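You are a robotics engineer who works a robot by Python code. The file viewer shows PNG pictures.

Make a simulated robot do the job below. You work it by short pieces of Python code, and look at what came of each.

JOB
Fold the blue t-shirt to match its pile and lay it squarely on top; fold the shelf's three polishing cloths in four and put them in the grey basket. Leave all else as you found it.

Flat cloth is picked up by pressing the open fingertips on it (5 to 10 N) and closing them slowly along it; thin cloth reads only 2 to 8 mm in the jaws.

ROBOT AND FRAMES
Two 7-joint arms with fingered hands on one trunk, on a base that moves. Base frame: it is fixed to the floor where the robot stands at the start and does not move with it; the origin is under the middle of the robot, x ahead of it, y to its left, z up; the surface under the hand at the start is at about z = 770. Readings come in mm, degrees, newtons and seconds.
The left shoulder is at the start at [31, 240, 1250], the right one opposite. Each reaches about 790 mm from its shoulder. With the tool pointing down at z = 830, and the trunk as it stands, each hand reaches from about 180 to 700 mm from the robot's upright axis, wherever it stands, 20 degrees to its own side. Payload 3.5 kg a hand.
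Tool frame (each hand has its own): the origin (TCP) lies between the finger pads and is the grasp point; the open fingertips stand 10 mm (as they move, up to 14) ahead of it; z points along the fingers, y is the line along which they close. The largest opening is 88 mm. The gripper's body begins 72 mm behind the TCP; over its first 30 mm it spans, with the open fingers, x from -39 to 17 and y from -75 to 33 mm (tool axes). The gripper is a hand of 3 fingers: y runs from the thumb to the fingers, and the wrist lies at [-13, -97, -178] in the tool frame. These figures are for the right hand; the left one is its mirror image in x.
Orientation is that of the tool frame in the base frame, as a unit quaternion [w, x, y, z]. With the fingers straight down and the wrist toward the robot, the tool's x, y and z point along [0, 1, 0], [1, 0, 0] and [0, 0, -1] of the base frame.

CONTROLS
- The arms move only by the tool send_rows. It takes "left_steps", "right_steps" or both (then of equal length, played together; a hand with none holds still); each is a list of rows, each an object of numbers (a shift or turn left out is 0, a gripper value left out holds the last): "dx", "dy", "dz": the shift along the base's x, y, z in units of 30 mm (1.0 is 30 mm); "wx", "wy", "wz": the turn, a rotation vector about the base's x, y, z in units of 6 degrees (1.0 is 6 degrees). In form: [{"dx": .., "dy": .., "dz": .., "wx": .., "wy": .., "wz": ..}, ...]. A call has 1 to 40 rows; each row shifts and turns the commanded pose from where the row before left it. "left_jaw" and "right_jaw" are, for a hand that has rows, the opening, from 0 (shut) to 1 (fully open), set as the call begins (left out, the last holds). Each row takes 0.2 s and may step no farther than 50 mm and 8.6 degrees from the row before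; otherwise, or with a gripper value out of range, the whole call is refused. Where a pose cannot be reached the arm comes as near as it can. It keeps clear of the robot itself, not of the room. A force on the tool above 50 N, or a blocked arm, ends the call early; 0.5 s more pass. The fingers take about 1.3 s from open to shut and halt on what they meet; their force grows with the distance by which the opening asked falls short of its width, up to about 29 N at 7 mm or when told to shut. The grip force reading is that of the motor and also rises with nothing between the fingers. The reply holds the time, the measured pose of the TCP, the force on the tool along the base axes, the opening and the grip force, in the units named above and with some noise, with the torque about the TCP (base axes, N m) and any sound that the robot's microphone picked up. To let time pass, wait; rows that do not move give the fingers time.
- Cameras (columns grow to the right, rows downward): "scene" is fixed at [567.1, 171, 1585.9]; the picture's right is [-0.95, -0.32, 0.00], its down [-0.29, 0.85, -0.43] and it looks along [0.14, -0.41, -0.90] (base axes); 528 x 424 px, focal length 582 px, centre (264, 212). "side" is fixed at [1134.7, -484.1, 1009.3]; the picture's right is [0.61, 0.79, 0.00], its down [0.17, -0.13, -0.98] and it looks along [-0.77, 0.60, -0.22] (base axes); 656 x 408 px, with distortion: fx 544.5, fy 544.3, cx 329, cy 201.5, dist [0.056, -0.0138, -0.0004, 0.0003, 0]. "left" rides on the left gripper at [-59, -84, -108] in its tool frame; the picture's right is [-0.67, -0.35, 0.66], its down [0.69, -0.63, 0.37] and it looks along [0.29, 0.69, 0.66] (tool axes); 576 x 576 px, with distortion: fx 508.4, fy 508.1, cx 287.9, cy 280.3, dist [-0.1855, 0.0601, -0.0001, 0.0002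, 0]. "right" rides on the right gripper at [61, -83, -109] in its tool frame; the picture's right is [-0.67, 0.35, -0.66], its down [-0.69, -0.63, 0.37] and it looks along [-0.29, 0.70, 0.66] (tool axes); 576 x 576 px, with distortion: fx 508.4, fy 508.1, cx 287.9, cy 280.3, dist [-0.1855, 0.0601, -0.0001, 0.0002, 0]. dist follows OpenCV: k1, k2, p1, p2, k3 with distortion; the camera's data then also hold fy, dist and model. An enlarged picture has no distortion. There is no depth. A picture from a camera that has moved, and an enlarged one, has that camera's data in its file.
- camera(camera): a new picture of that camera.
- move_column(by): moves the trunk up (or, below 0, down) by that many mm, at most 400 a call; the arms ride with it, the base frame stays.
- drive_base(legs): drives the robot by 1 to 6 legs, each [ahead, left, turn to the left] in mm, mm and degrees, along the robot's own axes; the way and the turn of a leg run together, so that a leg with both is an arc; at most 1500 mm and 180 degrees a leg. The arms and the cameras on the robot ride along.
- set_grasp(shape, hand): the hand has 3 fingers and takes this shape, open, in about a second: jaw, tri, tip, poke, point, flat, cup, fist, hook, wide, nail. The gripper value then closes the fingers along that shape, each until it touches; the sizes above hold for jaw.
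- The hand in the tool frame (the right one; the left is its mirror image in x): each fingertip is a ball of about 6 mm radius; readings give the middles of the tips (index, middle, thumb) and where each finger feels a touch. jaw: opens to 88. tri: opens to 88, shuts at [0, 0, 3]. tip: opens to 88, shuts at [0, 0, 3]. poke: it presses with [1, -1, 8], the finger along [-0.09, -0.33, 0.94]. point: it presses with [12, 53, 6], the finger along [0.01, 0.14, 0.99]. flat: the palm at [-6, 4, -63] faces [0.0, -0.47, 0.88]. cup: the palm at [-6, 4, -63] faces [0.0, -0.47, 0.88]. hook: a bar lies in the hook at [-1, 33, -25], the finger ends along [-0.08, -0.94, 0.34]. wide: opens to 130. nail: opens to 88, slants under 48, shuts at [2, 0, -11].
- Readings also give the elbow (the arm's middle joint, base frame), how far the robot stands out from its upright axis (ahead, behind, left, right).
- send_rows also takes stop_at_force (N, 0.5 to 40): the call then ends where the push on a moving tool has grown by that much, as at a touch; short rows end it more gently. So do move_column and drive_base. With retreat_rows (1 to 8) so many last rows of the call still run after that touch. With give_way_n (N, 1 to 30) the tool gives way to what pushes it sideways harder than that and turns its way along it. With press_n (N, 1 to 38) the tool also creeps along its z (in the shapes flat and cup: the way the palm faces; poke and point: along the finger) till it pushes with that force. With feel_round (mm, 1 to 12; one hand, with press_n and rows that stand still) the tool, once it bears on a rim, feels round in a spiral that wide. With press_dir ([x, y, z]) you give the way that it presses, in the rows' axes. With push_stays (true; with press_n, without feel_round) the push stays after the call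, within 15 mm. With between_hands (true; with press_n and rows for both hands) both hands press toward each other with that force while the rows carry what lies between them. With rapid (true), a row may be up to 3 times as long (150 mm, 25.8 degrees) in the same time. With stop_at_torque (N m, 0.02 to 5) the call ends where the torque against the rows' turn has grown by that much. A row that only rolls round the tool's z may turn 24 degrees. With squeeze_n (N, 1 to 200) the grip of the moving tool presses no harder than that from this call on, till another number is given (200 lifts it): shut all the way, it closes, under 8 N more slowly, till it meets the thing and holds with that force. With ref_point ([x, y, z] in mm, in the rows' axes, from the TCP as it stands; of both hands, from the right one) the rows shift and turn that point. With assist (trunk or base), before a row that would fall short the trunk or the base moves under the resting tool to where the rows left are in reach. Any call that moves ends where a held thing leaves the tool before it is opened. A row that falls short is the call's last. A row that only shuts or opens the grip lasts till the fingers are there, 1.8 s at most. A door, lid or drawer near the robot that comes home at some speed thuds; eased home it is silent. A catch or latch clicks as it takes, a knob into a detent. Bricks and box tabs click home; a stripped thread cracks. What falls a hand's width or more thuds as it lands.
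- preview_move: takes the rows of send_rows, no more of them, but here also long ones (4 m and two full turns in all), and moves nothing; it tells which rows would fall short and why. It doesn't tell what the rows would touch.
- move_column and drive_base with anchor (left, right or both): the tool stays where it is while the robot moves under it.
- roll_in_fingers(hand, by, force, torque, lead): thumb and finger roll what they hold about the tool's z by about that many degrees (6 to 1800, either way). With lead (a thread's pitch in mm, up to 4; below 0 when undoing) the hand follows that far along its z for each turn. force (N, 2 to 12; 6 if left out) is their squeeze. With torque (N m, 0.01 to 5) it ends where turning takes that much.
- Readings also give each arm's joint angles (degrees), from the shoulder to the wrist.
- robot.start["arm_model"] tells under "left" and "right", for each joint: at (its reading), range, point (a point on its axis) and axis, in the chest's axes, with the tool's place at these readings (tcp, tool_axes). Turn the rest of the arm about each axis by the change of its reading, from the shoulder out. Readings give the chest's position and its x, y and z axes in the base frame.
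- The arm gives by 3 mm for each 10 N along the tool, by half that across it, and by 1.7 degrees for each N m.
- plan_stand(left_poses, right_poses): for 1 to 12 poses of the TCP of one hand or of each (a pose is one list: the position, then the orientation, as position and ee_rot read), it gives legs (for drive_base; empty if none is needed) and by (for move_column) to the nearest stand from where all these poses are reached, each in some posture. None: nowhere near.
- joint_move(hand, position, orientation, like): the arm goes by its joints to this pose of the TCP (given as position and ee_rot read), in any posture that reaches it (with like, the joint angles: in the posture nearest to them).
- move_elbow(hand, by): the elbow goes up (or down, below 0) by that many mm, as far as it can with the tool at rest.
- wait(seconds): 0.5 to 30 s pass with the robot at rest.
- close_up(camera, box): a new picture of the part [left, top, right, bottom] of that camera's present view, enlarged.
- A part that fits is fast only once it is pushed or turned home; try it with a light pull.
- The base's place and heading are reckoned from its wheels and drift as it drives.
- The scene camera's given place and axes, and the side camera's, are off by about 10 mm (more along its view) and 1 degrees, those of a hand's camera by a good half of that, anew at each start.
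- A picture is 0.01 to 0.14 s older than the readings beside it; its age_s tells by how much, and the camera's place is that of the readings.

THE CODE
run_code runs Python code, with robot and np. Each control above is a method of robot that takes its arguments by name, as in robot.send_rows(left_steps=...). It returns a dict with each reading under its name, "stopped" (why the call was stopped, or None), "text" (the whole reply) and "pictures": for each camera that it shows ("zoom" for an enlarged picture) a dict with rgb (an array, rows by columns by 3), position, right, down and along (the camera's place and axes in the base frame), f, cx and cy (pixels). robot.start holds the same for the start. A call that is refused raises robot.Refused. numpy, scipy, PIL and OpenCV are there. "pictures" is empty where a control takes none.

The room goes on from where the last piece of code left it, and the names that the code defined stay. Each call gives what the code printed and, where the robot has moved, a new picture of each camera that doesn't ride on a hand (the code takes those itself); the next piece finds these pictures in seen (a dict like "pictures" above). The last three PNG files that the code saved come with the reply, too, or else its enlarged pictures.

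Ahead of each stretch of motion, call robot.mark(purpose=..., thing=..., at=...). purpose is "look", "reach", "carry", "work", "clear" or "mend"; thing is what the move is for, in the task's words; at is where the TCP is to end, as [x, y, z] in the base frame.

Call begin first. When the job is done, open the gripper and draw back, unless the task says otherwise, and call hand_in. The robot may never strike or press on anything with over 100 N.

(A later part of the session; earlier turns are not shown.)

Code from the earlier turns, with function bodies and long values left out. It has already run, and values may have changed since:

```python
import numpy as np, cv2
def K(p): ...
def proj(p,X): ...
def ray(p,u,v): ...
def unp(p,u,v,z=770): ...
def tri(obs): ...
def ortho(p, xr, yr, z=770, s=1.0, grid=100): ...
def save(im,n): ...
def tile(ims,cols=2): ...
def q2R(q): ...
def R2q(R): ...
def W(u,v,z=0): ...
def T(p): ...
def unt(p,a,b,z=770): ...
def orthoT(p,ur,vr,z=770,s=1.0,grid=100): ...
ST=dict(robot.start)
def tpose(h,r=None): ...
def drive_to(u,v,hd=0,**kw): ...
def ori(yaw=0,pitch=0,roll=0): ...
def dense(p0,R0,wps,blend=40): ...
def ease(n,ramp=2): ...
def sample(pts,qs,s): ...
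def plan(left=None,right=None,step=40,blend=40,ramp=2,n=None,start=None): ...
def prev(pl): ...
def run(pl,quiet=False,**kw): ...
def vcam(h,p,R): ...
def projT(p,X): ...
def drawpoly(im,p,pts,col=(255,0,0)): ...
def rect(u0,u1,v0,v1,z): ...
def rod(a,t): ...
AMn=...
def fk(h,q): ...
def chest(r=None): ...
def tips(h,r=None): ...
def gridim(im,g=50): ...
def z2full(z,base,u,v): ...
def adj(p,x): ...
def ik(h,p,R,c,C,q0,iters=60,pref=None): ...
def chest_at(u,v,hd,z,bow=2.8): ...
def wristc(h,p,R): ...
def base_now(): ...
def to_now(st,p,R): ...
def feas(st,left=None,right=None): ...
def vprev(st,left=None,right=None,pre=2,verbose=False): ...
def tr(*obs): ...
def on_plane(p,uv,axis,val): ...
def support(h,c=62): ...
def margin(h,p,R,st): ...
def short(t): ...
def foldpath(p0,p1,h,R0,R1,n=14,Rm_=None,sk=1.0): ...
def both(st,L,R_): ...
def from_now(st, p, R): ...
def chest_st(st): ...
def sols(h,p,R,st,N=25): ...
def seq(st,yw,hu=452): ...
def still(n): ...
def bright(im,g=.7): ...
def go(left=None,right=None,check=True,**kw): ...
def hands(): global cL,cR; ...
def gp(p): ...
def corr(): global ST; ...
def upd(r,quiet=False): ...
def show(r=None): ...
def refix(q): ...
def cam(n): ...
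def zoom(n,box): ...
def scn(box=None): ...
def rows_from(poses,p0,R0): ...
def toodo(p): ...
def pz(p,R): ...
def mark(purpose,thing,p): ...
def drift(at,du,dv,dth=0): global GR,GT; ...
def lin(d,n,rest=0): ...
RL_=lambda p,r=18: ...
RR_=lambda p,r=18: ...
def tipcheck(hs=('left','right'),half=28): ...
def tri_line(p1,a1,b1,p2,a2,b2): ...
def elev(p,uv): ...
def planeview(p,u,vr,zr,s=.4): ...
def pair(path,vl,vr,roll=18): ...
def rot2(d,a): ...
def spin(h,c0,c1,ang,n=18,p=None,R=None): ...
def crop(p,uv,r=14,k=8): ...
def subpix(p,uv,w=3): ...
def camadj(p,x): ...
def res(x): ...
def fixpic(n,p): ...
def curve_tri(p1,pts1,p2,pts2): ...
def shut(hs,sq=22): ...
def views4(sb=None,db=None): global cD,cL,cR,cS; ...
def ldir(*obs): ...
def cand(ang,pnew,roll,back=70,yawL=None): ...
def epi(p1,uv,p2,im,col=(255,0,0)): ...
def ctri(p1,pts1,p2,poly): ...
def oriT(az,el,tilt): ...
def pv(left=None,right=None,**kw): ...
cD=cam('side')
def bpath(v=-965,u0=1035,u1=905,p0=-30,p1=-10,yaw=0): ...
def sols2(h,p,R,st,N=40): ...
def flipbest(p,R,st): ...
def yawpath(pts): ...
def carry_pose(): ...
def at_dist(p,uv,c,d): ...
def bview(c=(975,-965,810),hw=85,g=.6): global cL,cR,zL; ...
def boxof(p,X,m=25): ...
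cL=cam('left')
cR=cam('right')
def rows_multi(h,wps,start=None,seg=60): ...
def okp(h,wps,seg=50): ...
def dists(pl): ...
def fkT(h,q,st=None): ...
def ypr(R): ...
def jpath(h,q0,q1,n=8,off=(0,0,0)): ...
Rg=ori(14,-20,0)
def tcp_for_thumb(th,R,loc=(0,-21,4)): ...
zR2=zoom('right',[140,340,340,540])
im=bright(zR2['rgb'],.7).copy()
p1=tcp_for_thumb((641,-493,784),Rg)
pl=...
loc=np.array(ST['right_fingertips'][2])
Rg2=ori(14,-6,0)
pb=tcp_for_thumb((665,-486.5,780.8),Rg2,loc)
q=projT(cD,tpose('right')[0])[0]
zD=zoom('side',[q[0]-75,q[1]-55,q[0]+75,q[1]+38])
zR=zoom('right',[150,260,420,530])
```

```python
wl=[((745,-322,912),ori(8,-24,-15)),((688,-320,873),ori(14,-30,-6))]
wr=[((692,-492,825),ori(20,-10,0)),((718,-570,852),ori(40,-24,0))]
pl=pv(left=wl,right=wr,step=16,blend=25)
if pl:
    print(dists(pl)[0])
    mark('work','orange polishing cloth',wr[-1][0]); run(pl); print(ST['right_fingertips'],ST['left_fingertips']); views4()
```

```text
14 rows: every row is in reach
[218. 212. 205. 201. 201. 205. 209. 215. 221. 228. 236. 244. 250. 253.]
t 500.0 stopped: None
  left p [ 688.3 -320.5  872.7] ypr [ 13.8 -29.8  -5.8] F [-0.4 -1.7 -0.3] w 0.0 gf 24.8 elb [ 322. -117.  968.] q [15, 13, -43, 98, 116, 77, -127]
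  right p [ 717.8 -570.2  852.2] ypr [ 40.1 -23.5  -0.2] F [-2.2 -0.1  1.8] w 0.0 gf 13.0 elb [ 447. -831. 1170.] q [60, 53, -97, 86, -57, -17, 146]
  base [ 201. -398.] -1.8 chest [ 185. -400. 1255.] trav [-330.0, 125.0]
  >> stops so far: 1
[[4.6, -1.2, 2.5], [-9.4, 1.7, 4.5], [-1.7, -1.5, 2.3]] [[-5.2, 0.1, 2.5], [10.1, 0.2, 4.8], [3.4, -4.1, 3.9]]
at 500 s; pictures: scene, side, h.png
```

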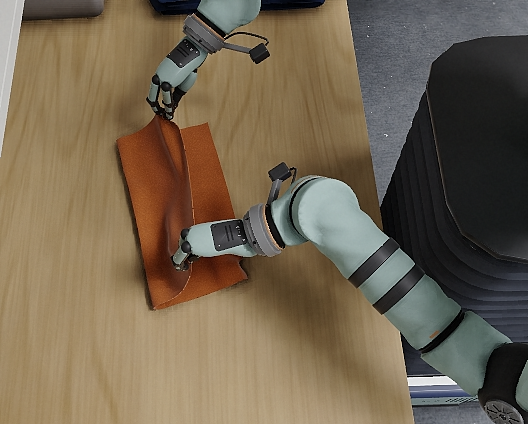

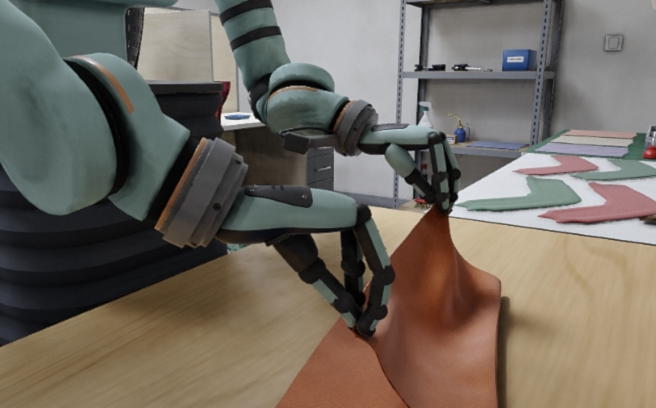

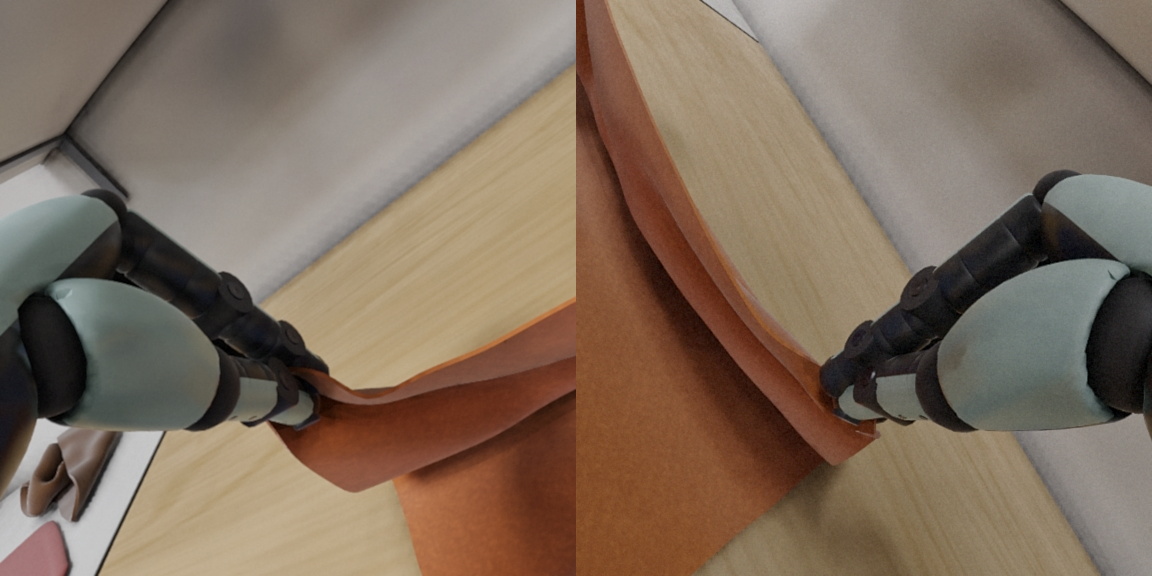

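```python
zS=scn([90,100,330,320])
o=orthoT(zS,(560,880),(-660,-240),772,2.2,50); save(bright(o,.8),'a.png')
save(gridim(bright(zS['rgb'],.8)),'b.png')
tipcheck()
```

```text
at 500 s; pictures: a.png, b.png, tc.png
```

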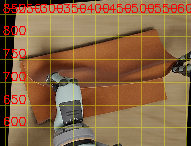

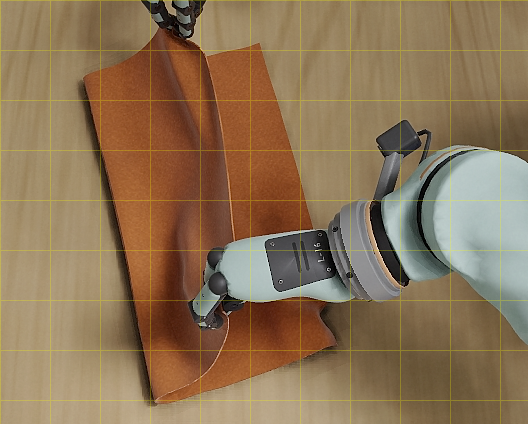

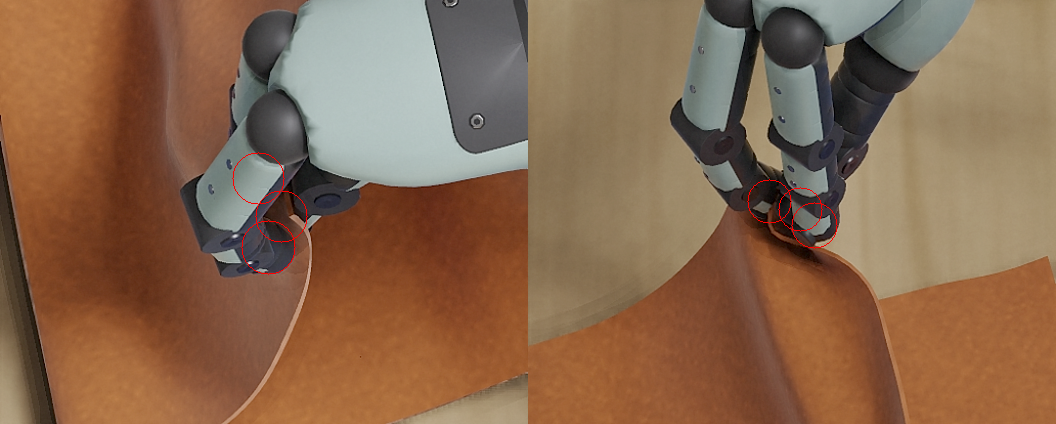

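```python
for n,uv,z in [('LR',(260,43),772),('LL',(336,345),780),('LLflat',(336,345),772),('foldR',(84,77),780),('foldL',(155,403),780),('edgeL',(260,374),772),('edgeB',(310,225),772),('notch',(321,312),775)]:
    print(n,on_plane(zS,uv,2,z).round())
```

```text
LR [ 662. -607.  772.]
LL [ 607. -319.  780.]
LLflat [ 607. -321.  772.]
foldR [ 814. -576.  780.]
foldL [ 746. -281.  780.]
edgeL [ 667. -301.  772.]
edgeB [ 624. -426.  772.]
notch [ 618. -348.  775.]
at 500 s; pictures: none, as the robot has not moved
```

```python
wl=[((648,-325,837),ori(14,-32,-3)),((627,-328,799),ori(14,-32,0))]
wr=[((691,-579,826),ori(36,-28,0)),((675,-583,797),ori(32,-32,0))]
pl=pv(left=wl,right=wr,step=14,blend=20)
if pl:
    print(dists(pl)[0])
    mark('work','orange polishing cloth',wr[-1][0]); run(pl); print(ST['right_fingertips'],ST['left_fingertips']); views4()
    zS=scn([90,100,330,320]); save(gridim(bright(zS['rgb'],.8)),'b.png')
```

```text
10 rows: every row is in reach
[253. 253. 255. 256. 257. 258. 259. 259. 259. 259.]
t 502.6 stopped: None
  left p [ 627.1 -328.8  799.5] ypr [ 14.2 -32.2  -0.4] F [-0.9 -4.9 -0.5] w 0.0 gf 25.4 elb [ 289. -128.  959.] q [10, 11, -53, 88, 99, 82, -114]
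  right p [ 675.  -582.7  796.8] ypr [ 32.1 -32.2   0.2] F [-1.8  1.3  1.1] w 0.0 gf 12.9 elb [ 400. -836. 1106.] q [43, 50, -91, 85, -64, -35, 154]
  base [ 201. -398.] -1.8 chest [ 184. -400. 1254.] trav [-330.0, 125.0]
  >> stops so far: 1
[[4.6, -1.2, 2.5], [-9.4, 1.7, 4.5], [-1.7, -1.5, 2.3]] [[-5.2, 0.1, 2.5], [10.1, 0.2, 4.8], [3.4, -4.1, 3.9]]
at 503 s; pictures: scene, side, h.png, b.png
```

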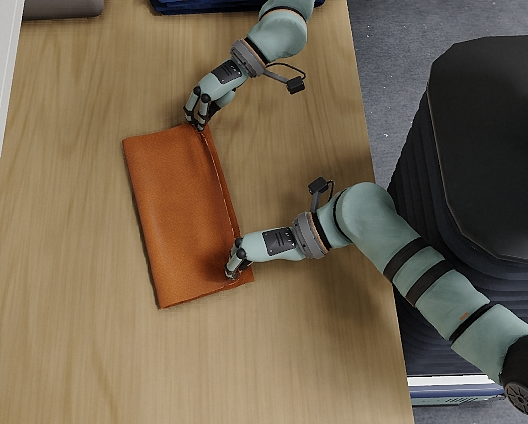

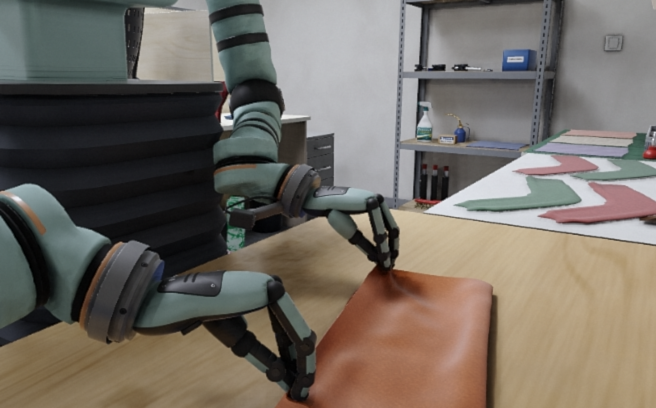

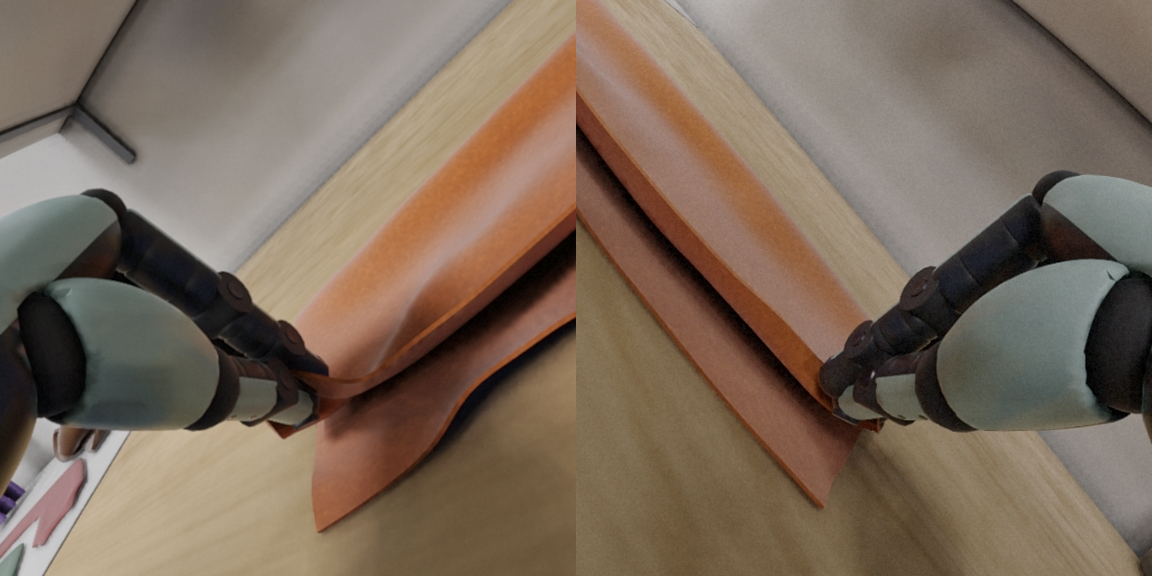

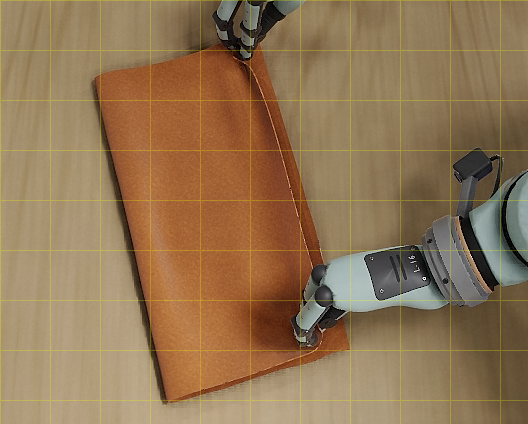

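```python
show()
for n,uv,z in [('LR',(262,45),772),('LL',(350,349),772),('foldR',(98,77),780),('foldL',(167,402),780),('topmid',(290,190),792),('lowmid',(303,190),772),('topL',(310,352),792)]:
    print(n,on_plane(zS,uv,2,z).round())
print('LL by left cam',on_plane(cL,(319,531),2,772).round(),'LR by right cam',on_plane(cR,(822-576,507),2,772).round())
print(ctri(cL,[(420,338),(470,300),(540,237)],zS,[(324,330),(305,260),(290,190),(278,130),(258,75)]))
```

```text
t 502.6 stopped: None
  left p [ 627.1 -328.8  799.5] ypr [ 14.2 -32.2  -0.4] F [-0.9 -4.9 -0.5] w 0.0 gf 25.4 elb [ 289. -128.  959.] q [10, 11, -53, 88, 99, 82, -114]
  right p [ 675.  -582.7  796.8] ypr [ 32.1 -32.2   0.2] F [-1.8  1.3  1.1] w 0.0 gf 12.9 elb [ 400. -836. 1106.] q [43, 50, -91, 85, -64, -35, 154]
  base [ 201. -398.] -1.8 chest [ 184. -400. 1254.] trav [-330.0, 125.0]
  >> stops so far: 1
LR [ 660. -605.  772.]
LL [ 597. -317.  772.]
foldR [ 802. -575.  780.]
foldL [ 737. -281.  780.]
topmid [ 638. -449.  792.]
lowmid [ 629. -458.  772.]
topL [ 627. -310.  792.]
LL by left cam [ 598. -318.  772.] LR by right cam [ 664. -603.  772.]
(420, 338) [ 624.3 -368.1  789.7] 0.1 [311. 282.]
(470, 300) [ 627.5 -383.3  788.5] 0.2 [306. 265.]
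(540, 237) [ 631.3 -405.2  789. ] 0.1 [301. 240.]
[[ 624.3 -368.1  789.7]
 [ 627.5 -383.3  788.5]
 [ 631.3 -405.2  789. ]]
at 503 s; pictures: none, as the robot has not moved
```

```python
wl=[((620,-329,796),ori(14,-32,0))]; wr=[((672,-584,795),ori(32,-32,0))]
pl=pv(left=wl,right=wr,n=2,ramp=1)
if pl:
    mark('work','orange polishing cloth',wr[-1][0]); run(pl,quiet=True)
    mark('clear','orange polishing cloth',wr[-1][0])
    upd(robot.send_rows(left_steps=still(1),right_steps=still(1),left_jaw=.27,right_jaw=.27))
    print(ST['right_fingertips'],ST['left_fingertips']); views4()
```

```text
2 rows: every row is in reach
t 504.6 stopped: None
  left p [ 620.2 -329.   795.3] ypr [ 13.8 -31.9   0.4] F [-1.5 -1.8  0.2] w 26.0 gf 0.1 elb [ 284. -128.  958.] q [9, 11, -53, 88, 98, 82, -115]
  right p [ 672.2 -584.1  795. ] ypr [ 31.6 -32.2   0.2] F [-2.2  0.7  0.4] w 23.9 gf 0.0 elb [ 398. -837. 1104.] q [43, 50, -91, 85, -64, -36, 153]
  base [ 201. -398.] -1.8 chest [ 184. -400. 1254.] trav [-330.0, 125.0]
  >> stops so far: 1
[[5.4, 17.7, 3.3], [-8.6, 18.4, 3.4], [-0.1, -19.0, 3.2]] [[-5.4, 18.1, 3.2], [8.7, 18.4, 2.8], [0.0, -19.3, 1.8]]
at 505 s; pictures: scene, side, h.png
```

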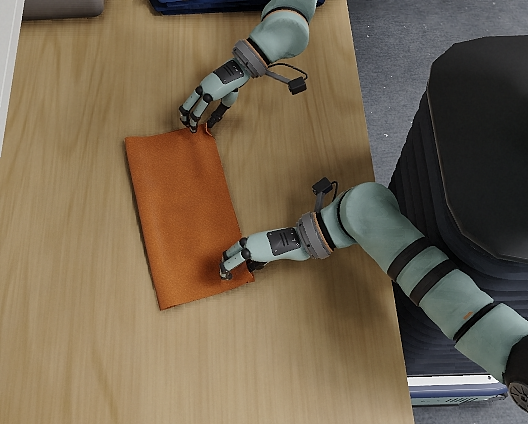

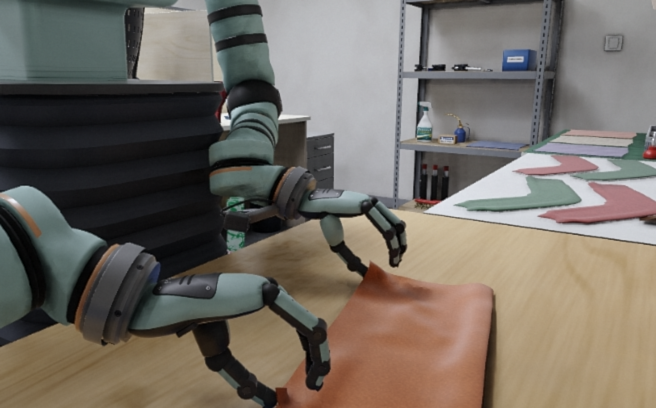

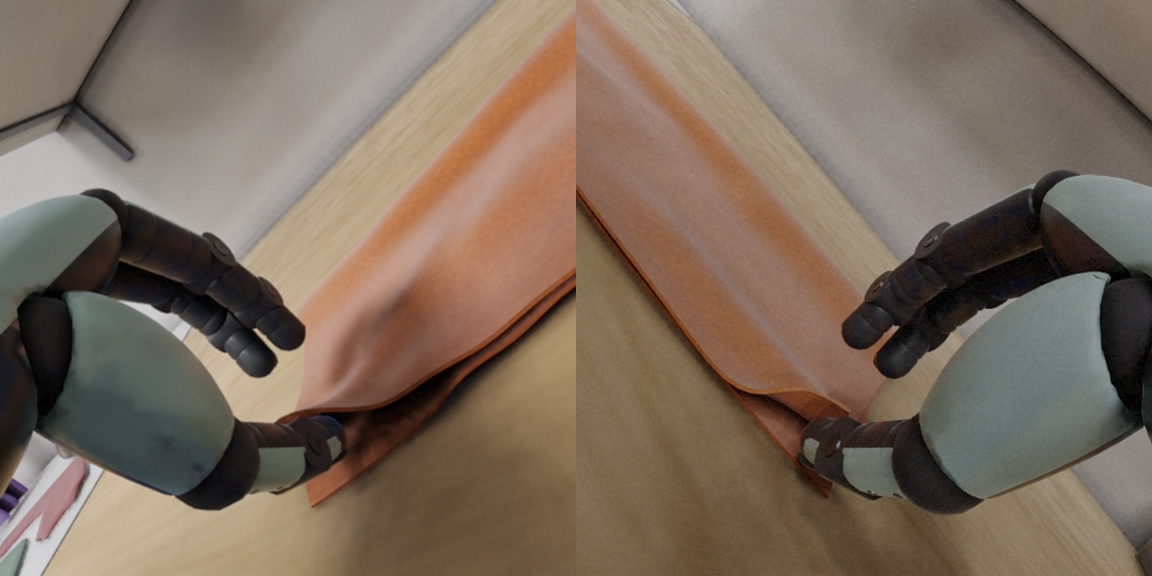

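```python
wl=[((594,-334,802),ori(14,-32,0)),((575,-310,860),ori(14,-30,0)),((560,-190,980),ori(8,-28,0))]
wr=[((648,-593,802),ori(32,-32,0)),((640,-575,850),ori(42,-24,0)),((690,-470,865),ori(88,-4,0)),((698,-444,835),ori(102,0,0))]
pl=pv(left=wl,right=wr,step=36,blend=25)
if pl:
    d,P=dists(pl); print(d); print(P['right'].round()[:8]); print(P['left'].round()[:8])
    print([ (k,len(v)) for k,v in pl.items()])
```

```text
15 rows: every row is in reach
[262. 262. 259. 257. 255. 255. 259. 264. 270. 276. 284. 293. 307. 318.
 323.]
[[ 662. -588.  798.]
 [ 649. -589.  809.]
 [ 643. -582.  831.]
 [ 642. -572.  848.]
 [ 648. -559.  852.]
 [ 654. -546.  854.]
 [ 660. -532.  856.]
 [ 667. -519.  858.]]
[[ 614. -330.  797.]
 [ 602. -331.  802.]
 [ 591. -328.  814.]
 [ 584. -322.  831.]
 [ 579. -314.  849.]
 [ 575. -303.  865.]
 [ 573. -290.  880.]
 [ 571. -276.  894.]]
[('left_steps', 15), ('right_steps', 15)]
at 505 s; pictures: scene, side
```

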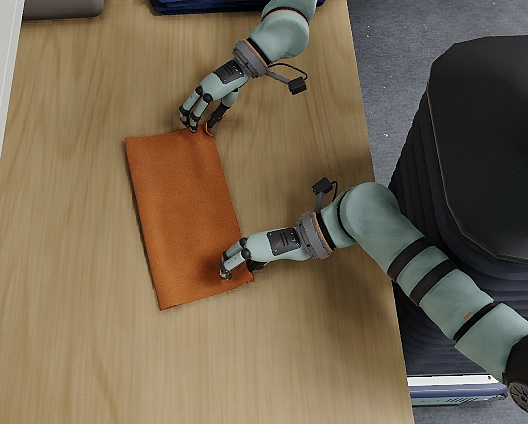

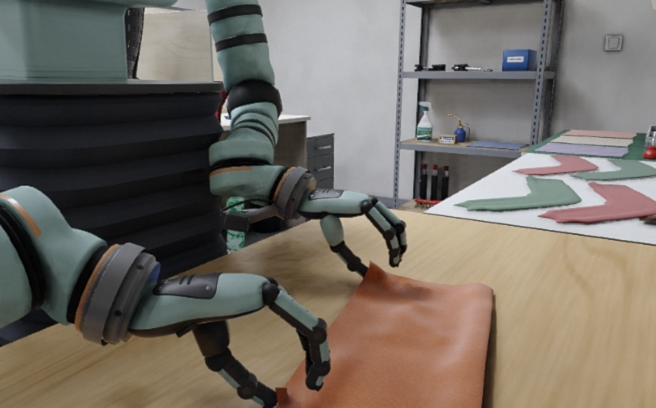

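```python
mark('clear','orange polishing cloth',P['right'][3])
run({k:v[:4] for k,v in pl.items()},quiet=True)
zS=scn([90,100,330,320]); save(gridim(bright(zS['rgb'],.8)),'b.png')
mark('reach','orange polishing cloth',(698,-444,782))
run({k:v[4:] for k,v in pl.items()},right_jaw=.55); views4()
```

```text
t 509.4 stopped: None
  left p [ 561.2 -188.6  978.4] ypr [  8.3 -28.   -0.1] F [ 0.2 -2.2  0.6] w 26.2 gf 0.0 elb [ 148. -109.  967.] q [-18, 11, -19, 144, 135, 74, -172]
  right p [ 697.8 -444.8  834.9] ypr [1.022e+02 4.000e-01 1.000e-01] F [-3.1  1.9  0.8] w 48.3 gf 0.0 elb [ 512. -669. 1149.] q [69, 21, -88, 46, -68, 62, 76]
  base [ 201. -398.] -1.8 chest [ 185. -398. 1254.] trav [-330.0, 125.0]
  >> stops so far: 1
at 509 s; pictures: scene, side, b.png, h.png
```

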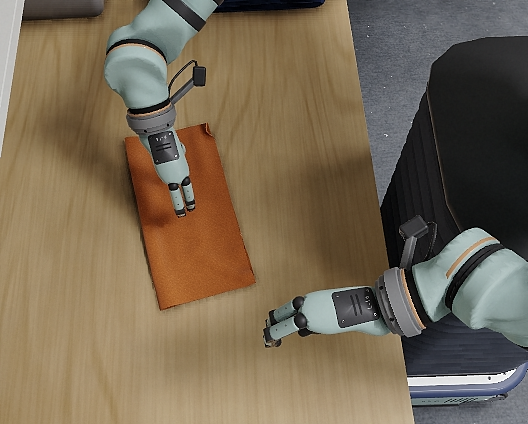

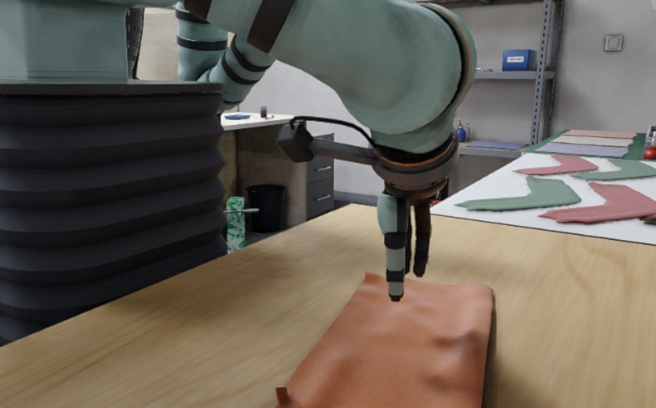

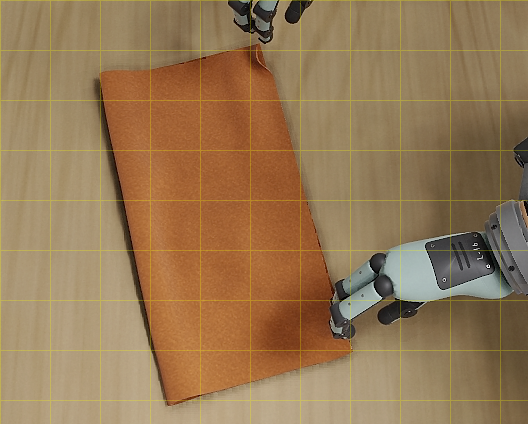

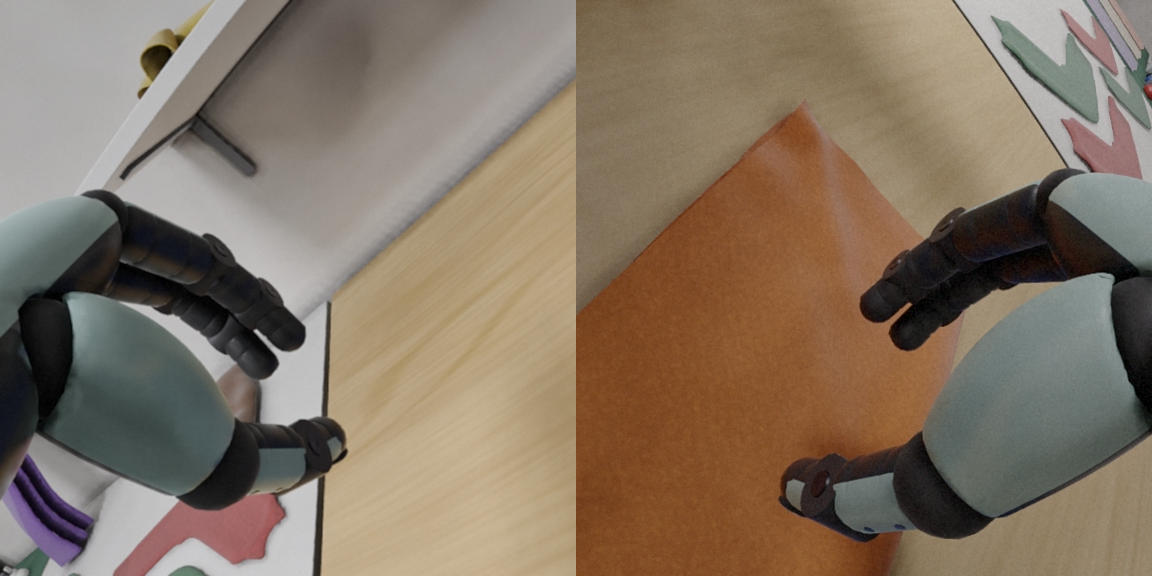

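```python
cs=np.array([on_plane(zS,uv,2,z) for uv,z in [((101,72),779),((259,45),773),((352,352),775),((166,405),779)]]); print(cs.round()); cen=cs.mean(0); print(cen)
ax=(cs[2]+cs[3]-cs[0]-cs[1])/2; print(np.degrees(np.arctan2(ax[1],ax[0])),np.linalg.norm(ax))
print('LL by right cam',on_plane(cR,(805-576,102),2,776).round())
print(okp('right',[((cen[0],cen[1],781),ori(102.5,0,0)),((cen[0],cen[1],950),None)]))
```

```text
[[ 800. -581.  779.]
 [ 663. -604.  773.]
 [ 595. -314.  775.]
 [ 738. -279.  779.]]
[ 698.92072421 -444.44629118  776.5       ]
102.37313291422123 302.8644518891551
LL by right cam [ 598. -309.  776.]
(True, 'every row is in reach')
at 509 s; pictures: scene, side
```

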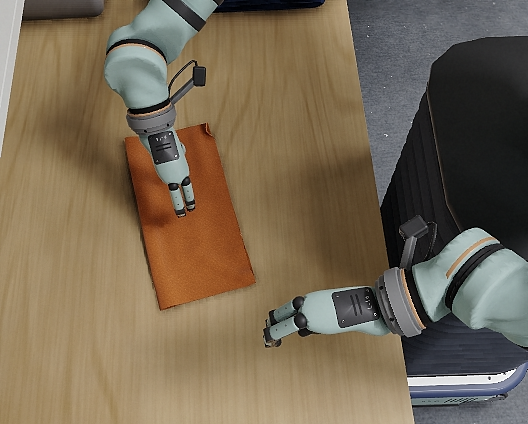

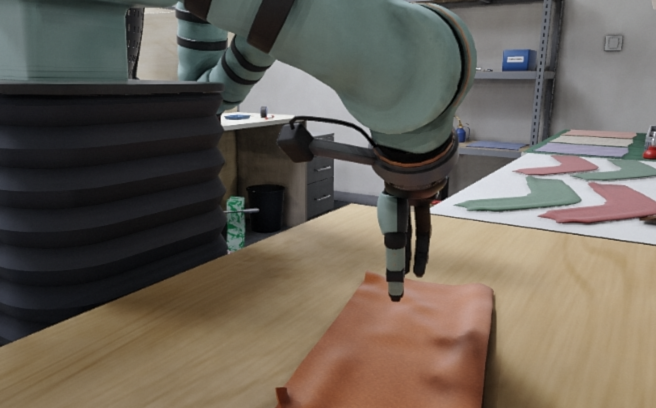

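```python
mark('reach','orange polishing cloth',(699,-444,782))
run(plan(right=[((699,-444,786),ori(102.4,0,0))],step=18),quiet=True)
r=upd(robot.send_rows(right_steps=lin([0,0,-2],1,4),press_n=7.5))
mark('work','orange polishing cloth',tpose('right')[0])
r=upd(robot.send_rows(right_steps=still(10),right_jaw=0,press_n=7,squeeze_n=7.5))
print(ST['right_fingertips']); views4()
q=projT(cD,tpose('right')[0])[0]
zD=zoom('side',[q[0]-110,q[1]-75,q[0]+110,q[1]+62]); save(bright(zD['rgb'],.7),'a.png')
```

```text
t 511.3 stopped: None
  left p [ 560.7 -188.4  978.5] ypr [  8.3 -28.   -0.2] F [ 1.2 -1.1 -0.6] w 26.2 gf 0.0 elb [ 148. -109.  967.] q [-18, 11, -19, 144, 135, 74, -172]
  right p [ 698.  -443.5  781.6] ypr [102.2  -0.3  -0.3] F [-3.6  1.3  1.7] w 48.7 gf 0.0 elb [ 491. -599. 1110.] q [64, 6, -87, 17, -66, 70, 57]
  base [ 201. -398.] -1.9 chest [ 184. -398. 1254.] trav [-330.0, 125.0]
  >> right hand out of reach, approached as far as the arm can: row 2 (row 2: the arm is stretched; short by 0.0 mm and 0.0 degrees) | stops so far: 1
t 512.6 stopped: None
  left p [ 560.7 -188.6  978.5] ypr [  8.3 -28.   -0.2] F [-0.5 -2.3 -1.5] w 26.2 gf 0.1 elb [ 148. -109.  966.] q [-18, 11, -19, 144, 135, 74, -172]
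  right p [ 697.3 -444.   781.9] ypr [ 1.022e+02 -1.000e-01 -3.000e-01] F [-3.1  1.3  6.7] w 22.5 gf 0.0 elb [ 491. -604. 1110.] q [64, 7, -87, 18, -66, 70, 58]
  base [ 201. -398.] -1.8 chest [ 184. -398. 1254.] trav [-330.0, 125.0]
  >> right hand out of reach, approached as far as the arm can: row 2 (row 2: the arm is stretched; short by 0.0 mm and 0.0 degrees) | stops so far: 1
[[5.0, 15.9, 4.0], [-9.6, 14.8, 2.9], [0.8, -22.5, 3.2]]
at 513 s; pictures: scene, side, h.png, a.png
```

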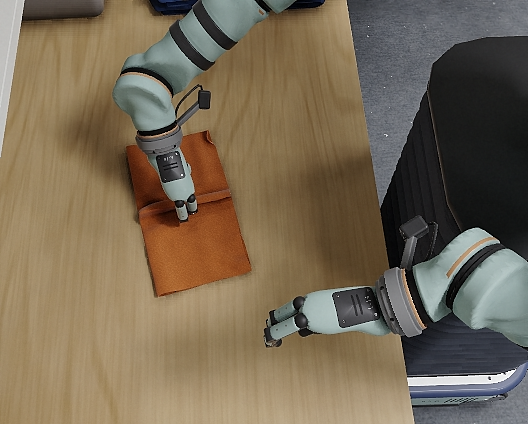

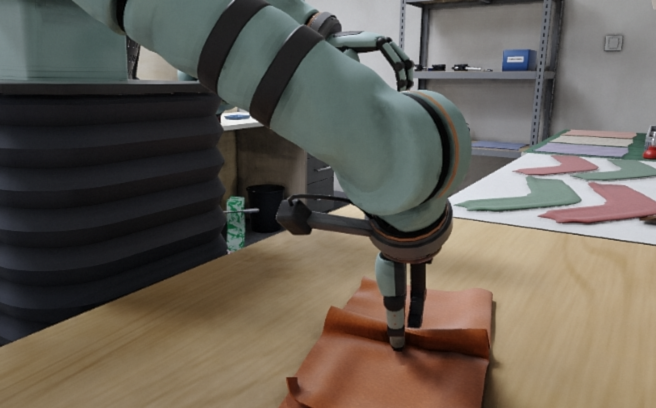

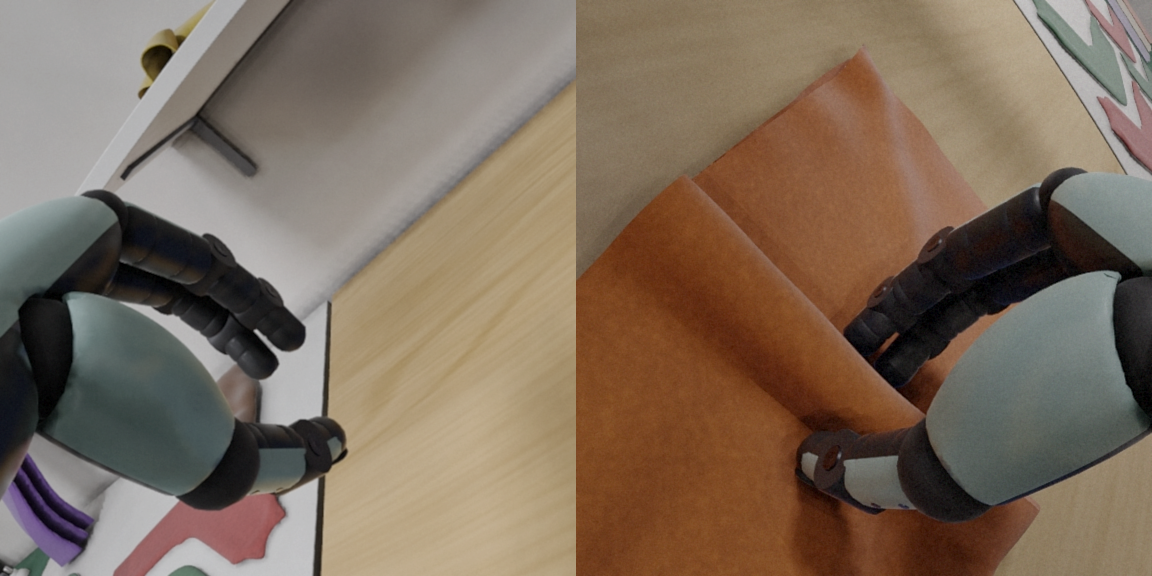

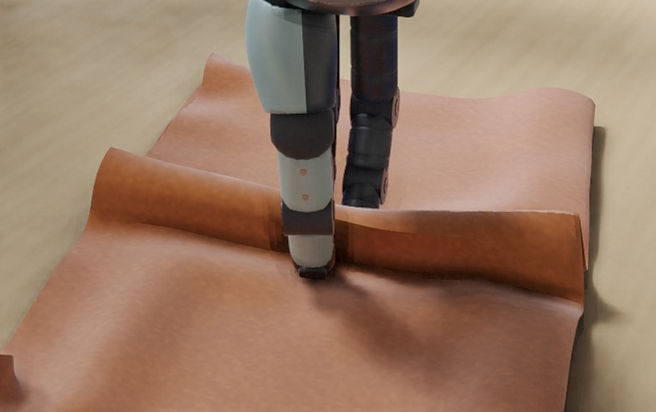

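```python
r=upd(robot.send_rows(right_steps=still(6),right_jaw=0,squeeze_n=7.5),True)
print(ST['right_grip_width'],ST['right_finger_force'],ST['right_fingertips'],ST['right_wrist_force'])
r=upd(robot.send_rows(right_steps=still(2),right_jaw=0,squeeze_n=18))
print(ST['right_fingertips']); views4()
q=projT(cD,tpose('right')[0])[0]
zD=zoom('side',[q[0]-110,q[1]-75,q[0]+110,q[1]+62]); save(bright(zD['rgb'],.7),'a.png')
```

```text
0.0 7.4 [[6.1, 1.7, 2.8], [-9.3, 2.5, 4.0], [-0.1, -10.9, 2.7]] [-2.8, -0.6, 6.8]
t 516.4 stopped: None
  left p [ 560.7 -188.7  978.4] ypr [  8.3 -28.   -0.1] F [ 0.1 -2.6 -2.3] w 26.2 gf 0.1 elb [ 149. -109.  966.] q [-18, 11, -19, 144, 135, 74, -172]
  right p [ 697.1 -444.1  782. ] ypr [ 1.022e+02 -1.000e-01 -4.000e-01] F [-3.3  0.1  8.1] w 0.0 gf 18.2 elb [ 492. -604. 1110.] q [64, 7, -87, 18, -66, 70, 58]
  base [ 201. -398.] -1.8 chest [ 183. -399. 1254.] trav [-330.0, 125.0]
  >> stops so far: 1
[[6.7, 0.9, 2.6], [-11.3, 0.9, 3.8], [-0.6, -9.7, 3.1]]
at 516 s; pictures: scene, side, h.png, a.png
```

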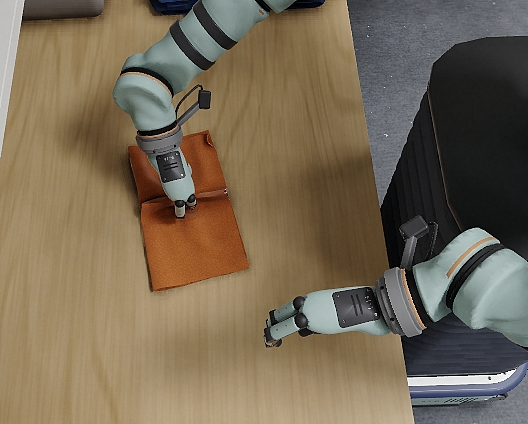

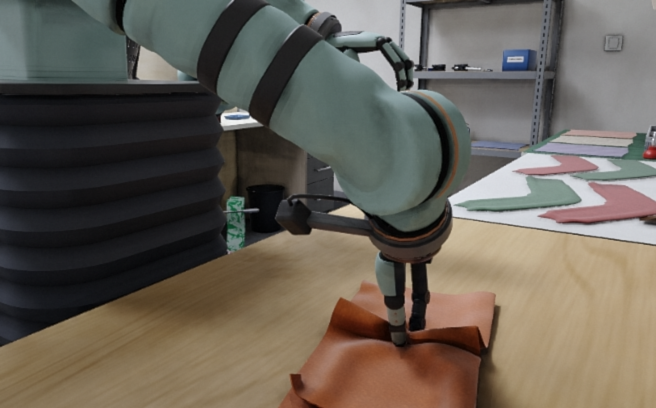

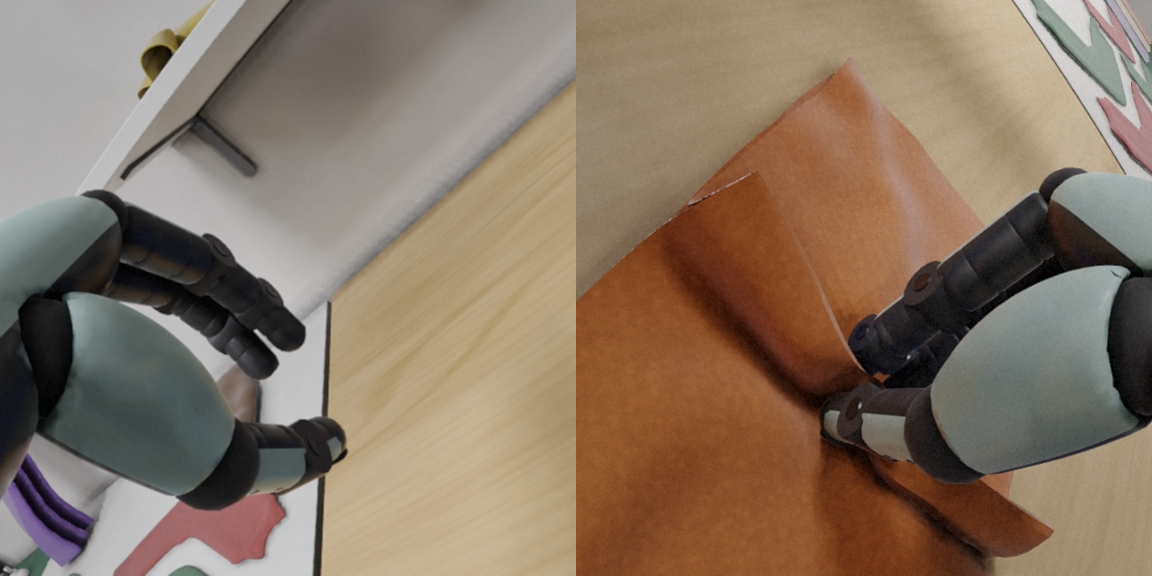

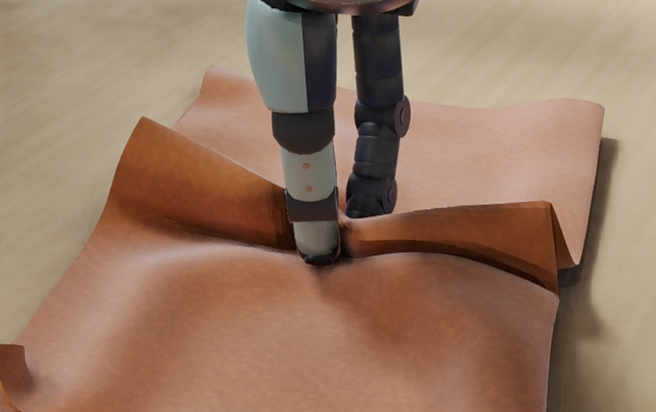

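```python
mark('work','orange polishing cloth',(697,-446,960))
pl=pv(right=[((697,-446,960),ori(102.4,0,0))],step=18)
if pl:
    run(pl); print(ST['right_fingertips']); views4()
    q=projT(cD,tpose('right')[0]-[0,0,70])[0]
    zD=zoom('side',[q[0]-200,q[1]-125,q[0]+200,q[1]+125]); save(gridim(bright(zD['rgb'],.7)),'a.png')
```

```text
13 rows: every row is in reach
t 519.9 stopped: None
  left p [ 561.  -188.9  978.5] ypr [  8.3 -28.   -0.1] F [-0.8 -2.5 -2.8] w 26.2 gf 0.1 elb [ 148. -109.  967.] q [-18, 11, -19, 144, 135, 74, -172]
  right p [ 697.5 -445.5  957. ] ypr [ 1.026e+02 -1.000e-01  4.000e-01] F [-3.4  1.  -0.5] w 0.0 gf 17.9 elb [ 525. -716. 1228.] q [81, 34, -88, 67, -68, 64, 89]
  base [ 201. -398.] -1.8 chest [ 185. -399. 1254.] trav [-330.0, 125.0]
  >> stops so far: 1
[[6.4, 1.7, 3.2], [-11.3, 0.9, 3.8], [-1.2, -7.2, 3.1]]
at 520 s; pictures: scene, side, h.png, a.png
```

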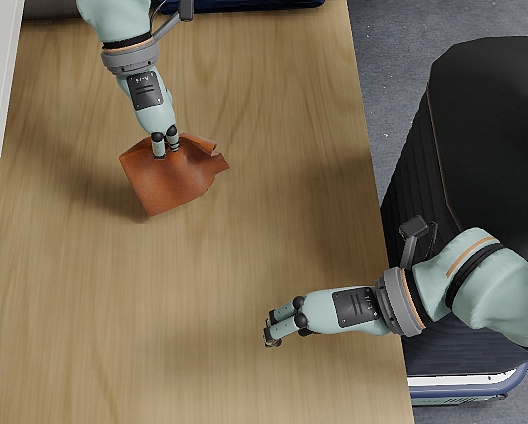

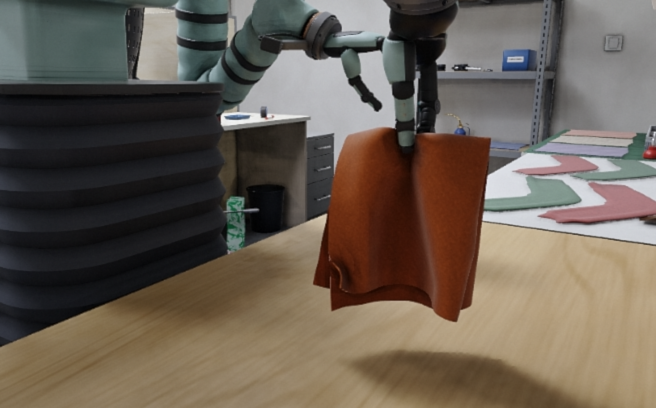

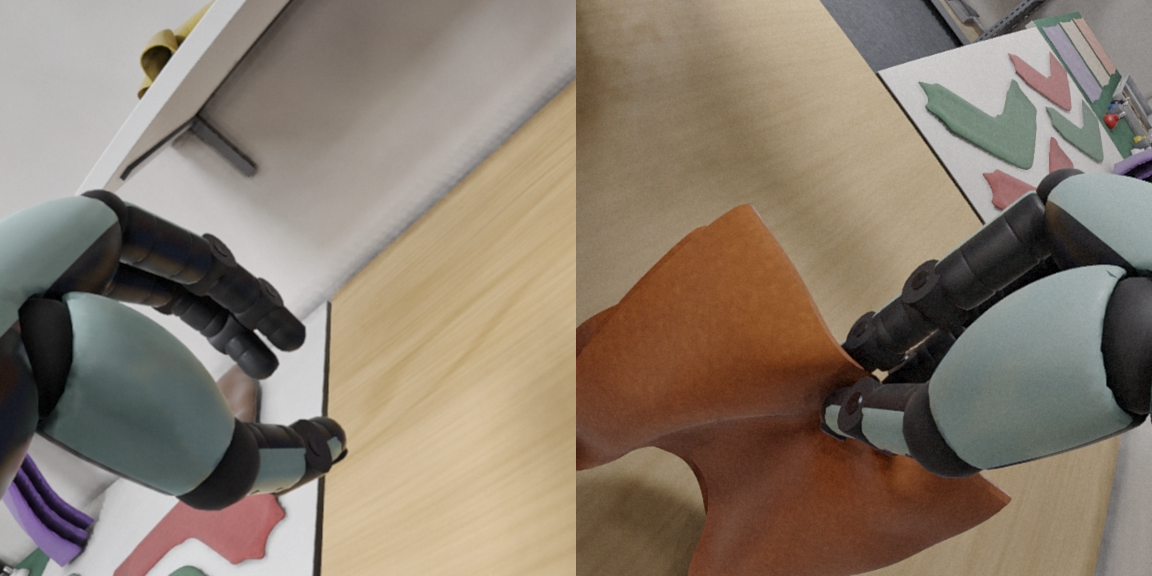

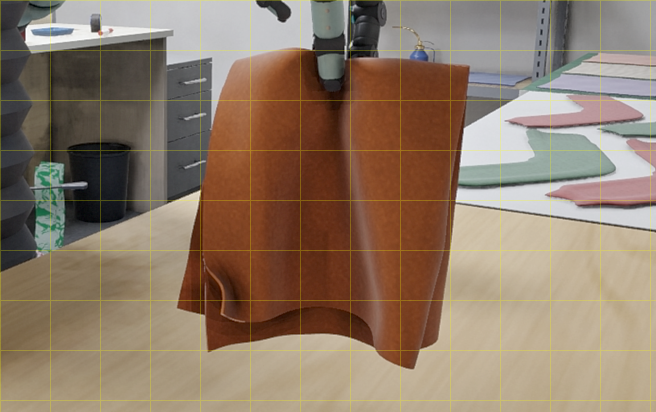

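```python
for uv in [(208,350),(300,335),(413,368),(178,308),(440,340),(468,66),(238,60)]:
    print(uv,[on_plane(zD,uv,1,v).round() for v in (-465,-445,-425)])
wr=[((705,-520,1010),ori(80,0,0)),((720,-640,1035),ori(40,0,0)),((725,-770,1035),ori(0,0,0))]
pl=pv(right=wr,step=28,blend=60)
BS=(160,-780,66,base_now()[3])
for s in np.linspace(0,1,5):
    pass
print(np.array(AMn['right']['rg']).T)
S=sols2('right',(725,-770,1035),ori(0,0,0),BS,40); 
for m,q,e in sorted(S,key=lambda s:-s[0])[:12]: print(round(m),q.round(),e.round())
S=sols2('right',(1030,-960,825),ori(0,-15,0),BS,40); print()
for m,q,e in sorted(S,key=lambda s:-s[0])[:12]: print(round(m),q.round(),e.round())
```

```text
(208, 350) [array([ 634., -465.,  800.]), array([ 622., -445.,  790.]), array([ 611., -425.,  779.])]
(300, 335) [array([ 690., -465.,  821.]), array([ 681., -445.,  811.]), array([ 672., -425.,  802.])]
(413, 368) [array([ 751., -465.,  816.]), array([ 745., -445.,  807.]), array([ 740., -425.,  797.])]
(178, 308) [array([ 614., -465.,  821.]), array([ 602., -445.,  812.]), array([ 589., -425.,  803.])]
(440, 340) [array([ 763., -465.,  834.]), array([ 758., -445.,  825.]), array([ 753., -425.,  817.])]
(468, 66) [array([ 768., -465.,  967.]), array([ 764., -445.,  965.]), array([ 759., -425.,  963.])]
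(238, 60) [array([ 651., -465.,  964.]), array([ 641., -445.,  962.]), array([ 630., -425.,  960.])]
23 rows: every row is in reach
[[ -66.  -23. -147.    2. -164. -164. -172.]
 [ 170.  147.  147.  144.  164.  164.  172.]]
7 [-57.  82.  42. 137.  75. -99. 130.] [  614. -1063.  1276.]
6 [ -45.   75.   36.  138.   78. -109.  127.] [  607. -1069.  1226.]
6 [ -43.   73.   36.  138.   78. -111.  127.] [  605. -1069.  1216.]
5 [ -30.   59.   34.  139.   81. -128.  123.] [  586. -1056.  1136.]
5 [ -29.   58.   34.  139.   81. -129.  122.] [  584. -1054.  1128.]
5 [ -27.   56.   34.  139.   82. -132.  122.] [  581. -1050.  1117.]
4 [ -25.   52.   34.  139.  160.  136. -161.] [  575. -1041.  1099.]
3 [  16.    6.   56.  141.   51. -157.   69.] [ 475. -793.  970.]
3 [ -22.   48.   35.  139.  154.  141. -169.] [  567. -1030.  1079.]
3 [ -25.   53.   34.  139.  161.  135. -160.] [  576. -1043.  1102.]
3 [-63.  85.  45. 137.  74. -95. 131.] [  616. -1058.  1296.]
3 [-10. 144. -39. 140.  51. -45. 160.] [ 589. -884. 1479.]

22 [ 17.  72. -99.  24.  97.  11.  63.] [ 662. -922. 1139.]
22 [  17.   72. -100.   24.  -77.  -11. -111.] [ 662. -921. 1139.]
22 [ 14.  48.  87.  24.  28. -29. -29.] [ 633. -906. 1080.]
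22 [ 12.  49.  80.  24.  32. -29. -25.] [ 631. -911. 1080.]
22 [ 14.  48.  87.  24.  28. -29. -29.] [ 633. -906. 1080.]
22 [  22.   71. -121.   24.  -64.  -16. -104.] [ 664. -910. 1138.]
22 [   6.   70.  -57.   24. -136.   -3.  -90.] [ 653. -940. 1131.]
22 [  6.  51.  57.  24.  46. -25. -14.] [ 629. -926. 1083.]
22 [  9.  49.  70.  24.  38. -27. -20.] [ 630. -918. 1081.]
22 [  5.  52.  50.  24.  50. -24. -11.] [ 629. -930. 1085.]
22 [  3.  68. -41.  24. 135.  -3. -14.] [ 649. -944. 1126.]
22 [  2.  54.  35.  24.  59. -20.  -4.] [ 631. -938. 1091.]
at 521 s; pictures: scene, side
```

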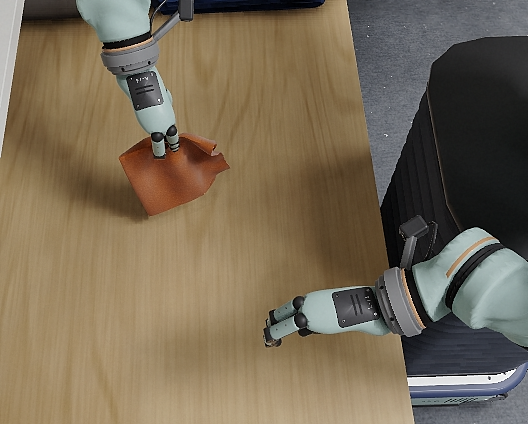

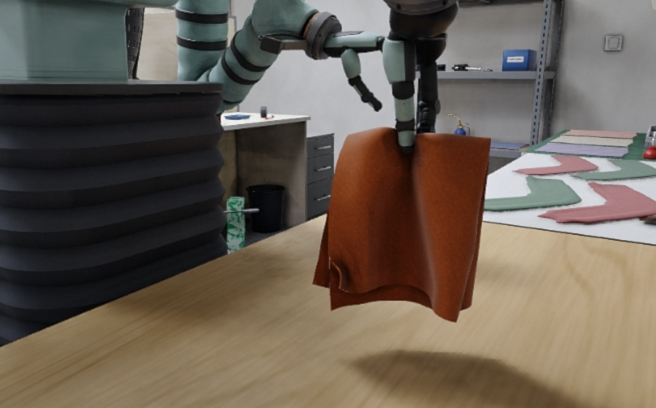

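```python
def arc_stands(a,b,n=8):
    d=np.array(b[:2])-np.array(a[:2]); t=np.radians(b[2]-a[2]); out=[]
    def M(t): return np.array([[np.sin(t),-(1-np.cos(t))],[1-np.cos(t),np.sin(t)]])/t
    v=np.linalg.solve(M(t),d)
    for s in np.arange(1,n+1)/n:
        p=np.array(a[:2])+M(t*s)@v*s; out.append((p[0],p[1],a[2]+np.degrees(t)*s,a[3]))
    return out
n0=base_now(); AS=arc_stands(n0,BS,8); print(np.round(AS))
E=((775,-930,1035),ori(0,0,0))
wr=[((705,-520,1010),ori(80,0,0)),((720,-660,1035),ori(40,0,0)),((735,-840,1035),ori(8,0,0)),E]
P,Q=dense(*tpose('right'),wr,40); poses=sample(P,Q,np.arange(1,13)/12)
poses+= [to_now(s,*E) for s in AS]
lay=[((840,-950,1030),ori(0,0,0)),((895,-960,1010),ori(0,2,0)),((895,-960,955),ori(0,3,0)),((925,-960,925),ori(0,0,0)),((970,-960,900),ori(0,-4,0)),((1005,-960,865),ori(0,-8,0)),((1030,-960,825),ori(0,-12,0))]
poses+=[to_now(BS,*x) for x in lay]
t=robot.preview_move(right_steps=rows_from(poses,*tpose('right')))['text']; print(t[:900])
```

```text
[[ 171. -439.    7. 1254.]
 [ 148. -485.   15. 1254.]
 [ 132. -533.   24. 1254.]
 [ 122. -583.   32. 1254.]
 [ 121. -634.   41. 1254.]
 [ 126. -684.   49. 1254.]
 [ 140. -733.   58. 1254.]
 [ 160. -780.   66. 1254.]]
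right hand would fall short: row 18, 19, 20, 21, 22, 23, 24, 25 (row 18: joint 5, 7 at its end (1 is at the shoulder); short by 53.0 mm and 7.0 degrees; another posture of the arm reaches the last pose; with assist the robot looks for a place from which the rows are in reach)
right fingertips at the last pose, as now bent (base frame): [[837.0, -1022.0, 821.0], [825.0, -1034.0, 821.0], [825.0, -1020.0, 820.0]]
at 521 s; pictures: scene, side
```

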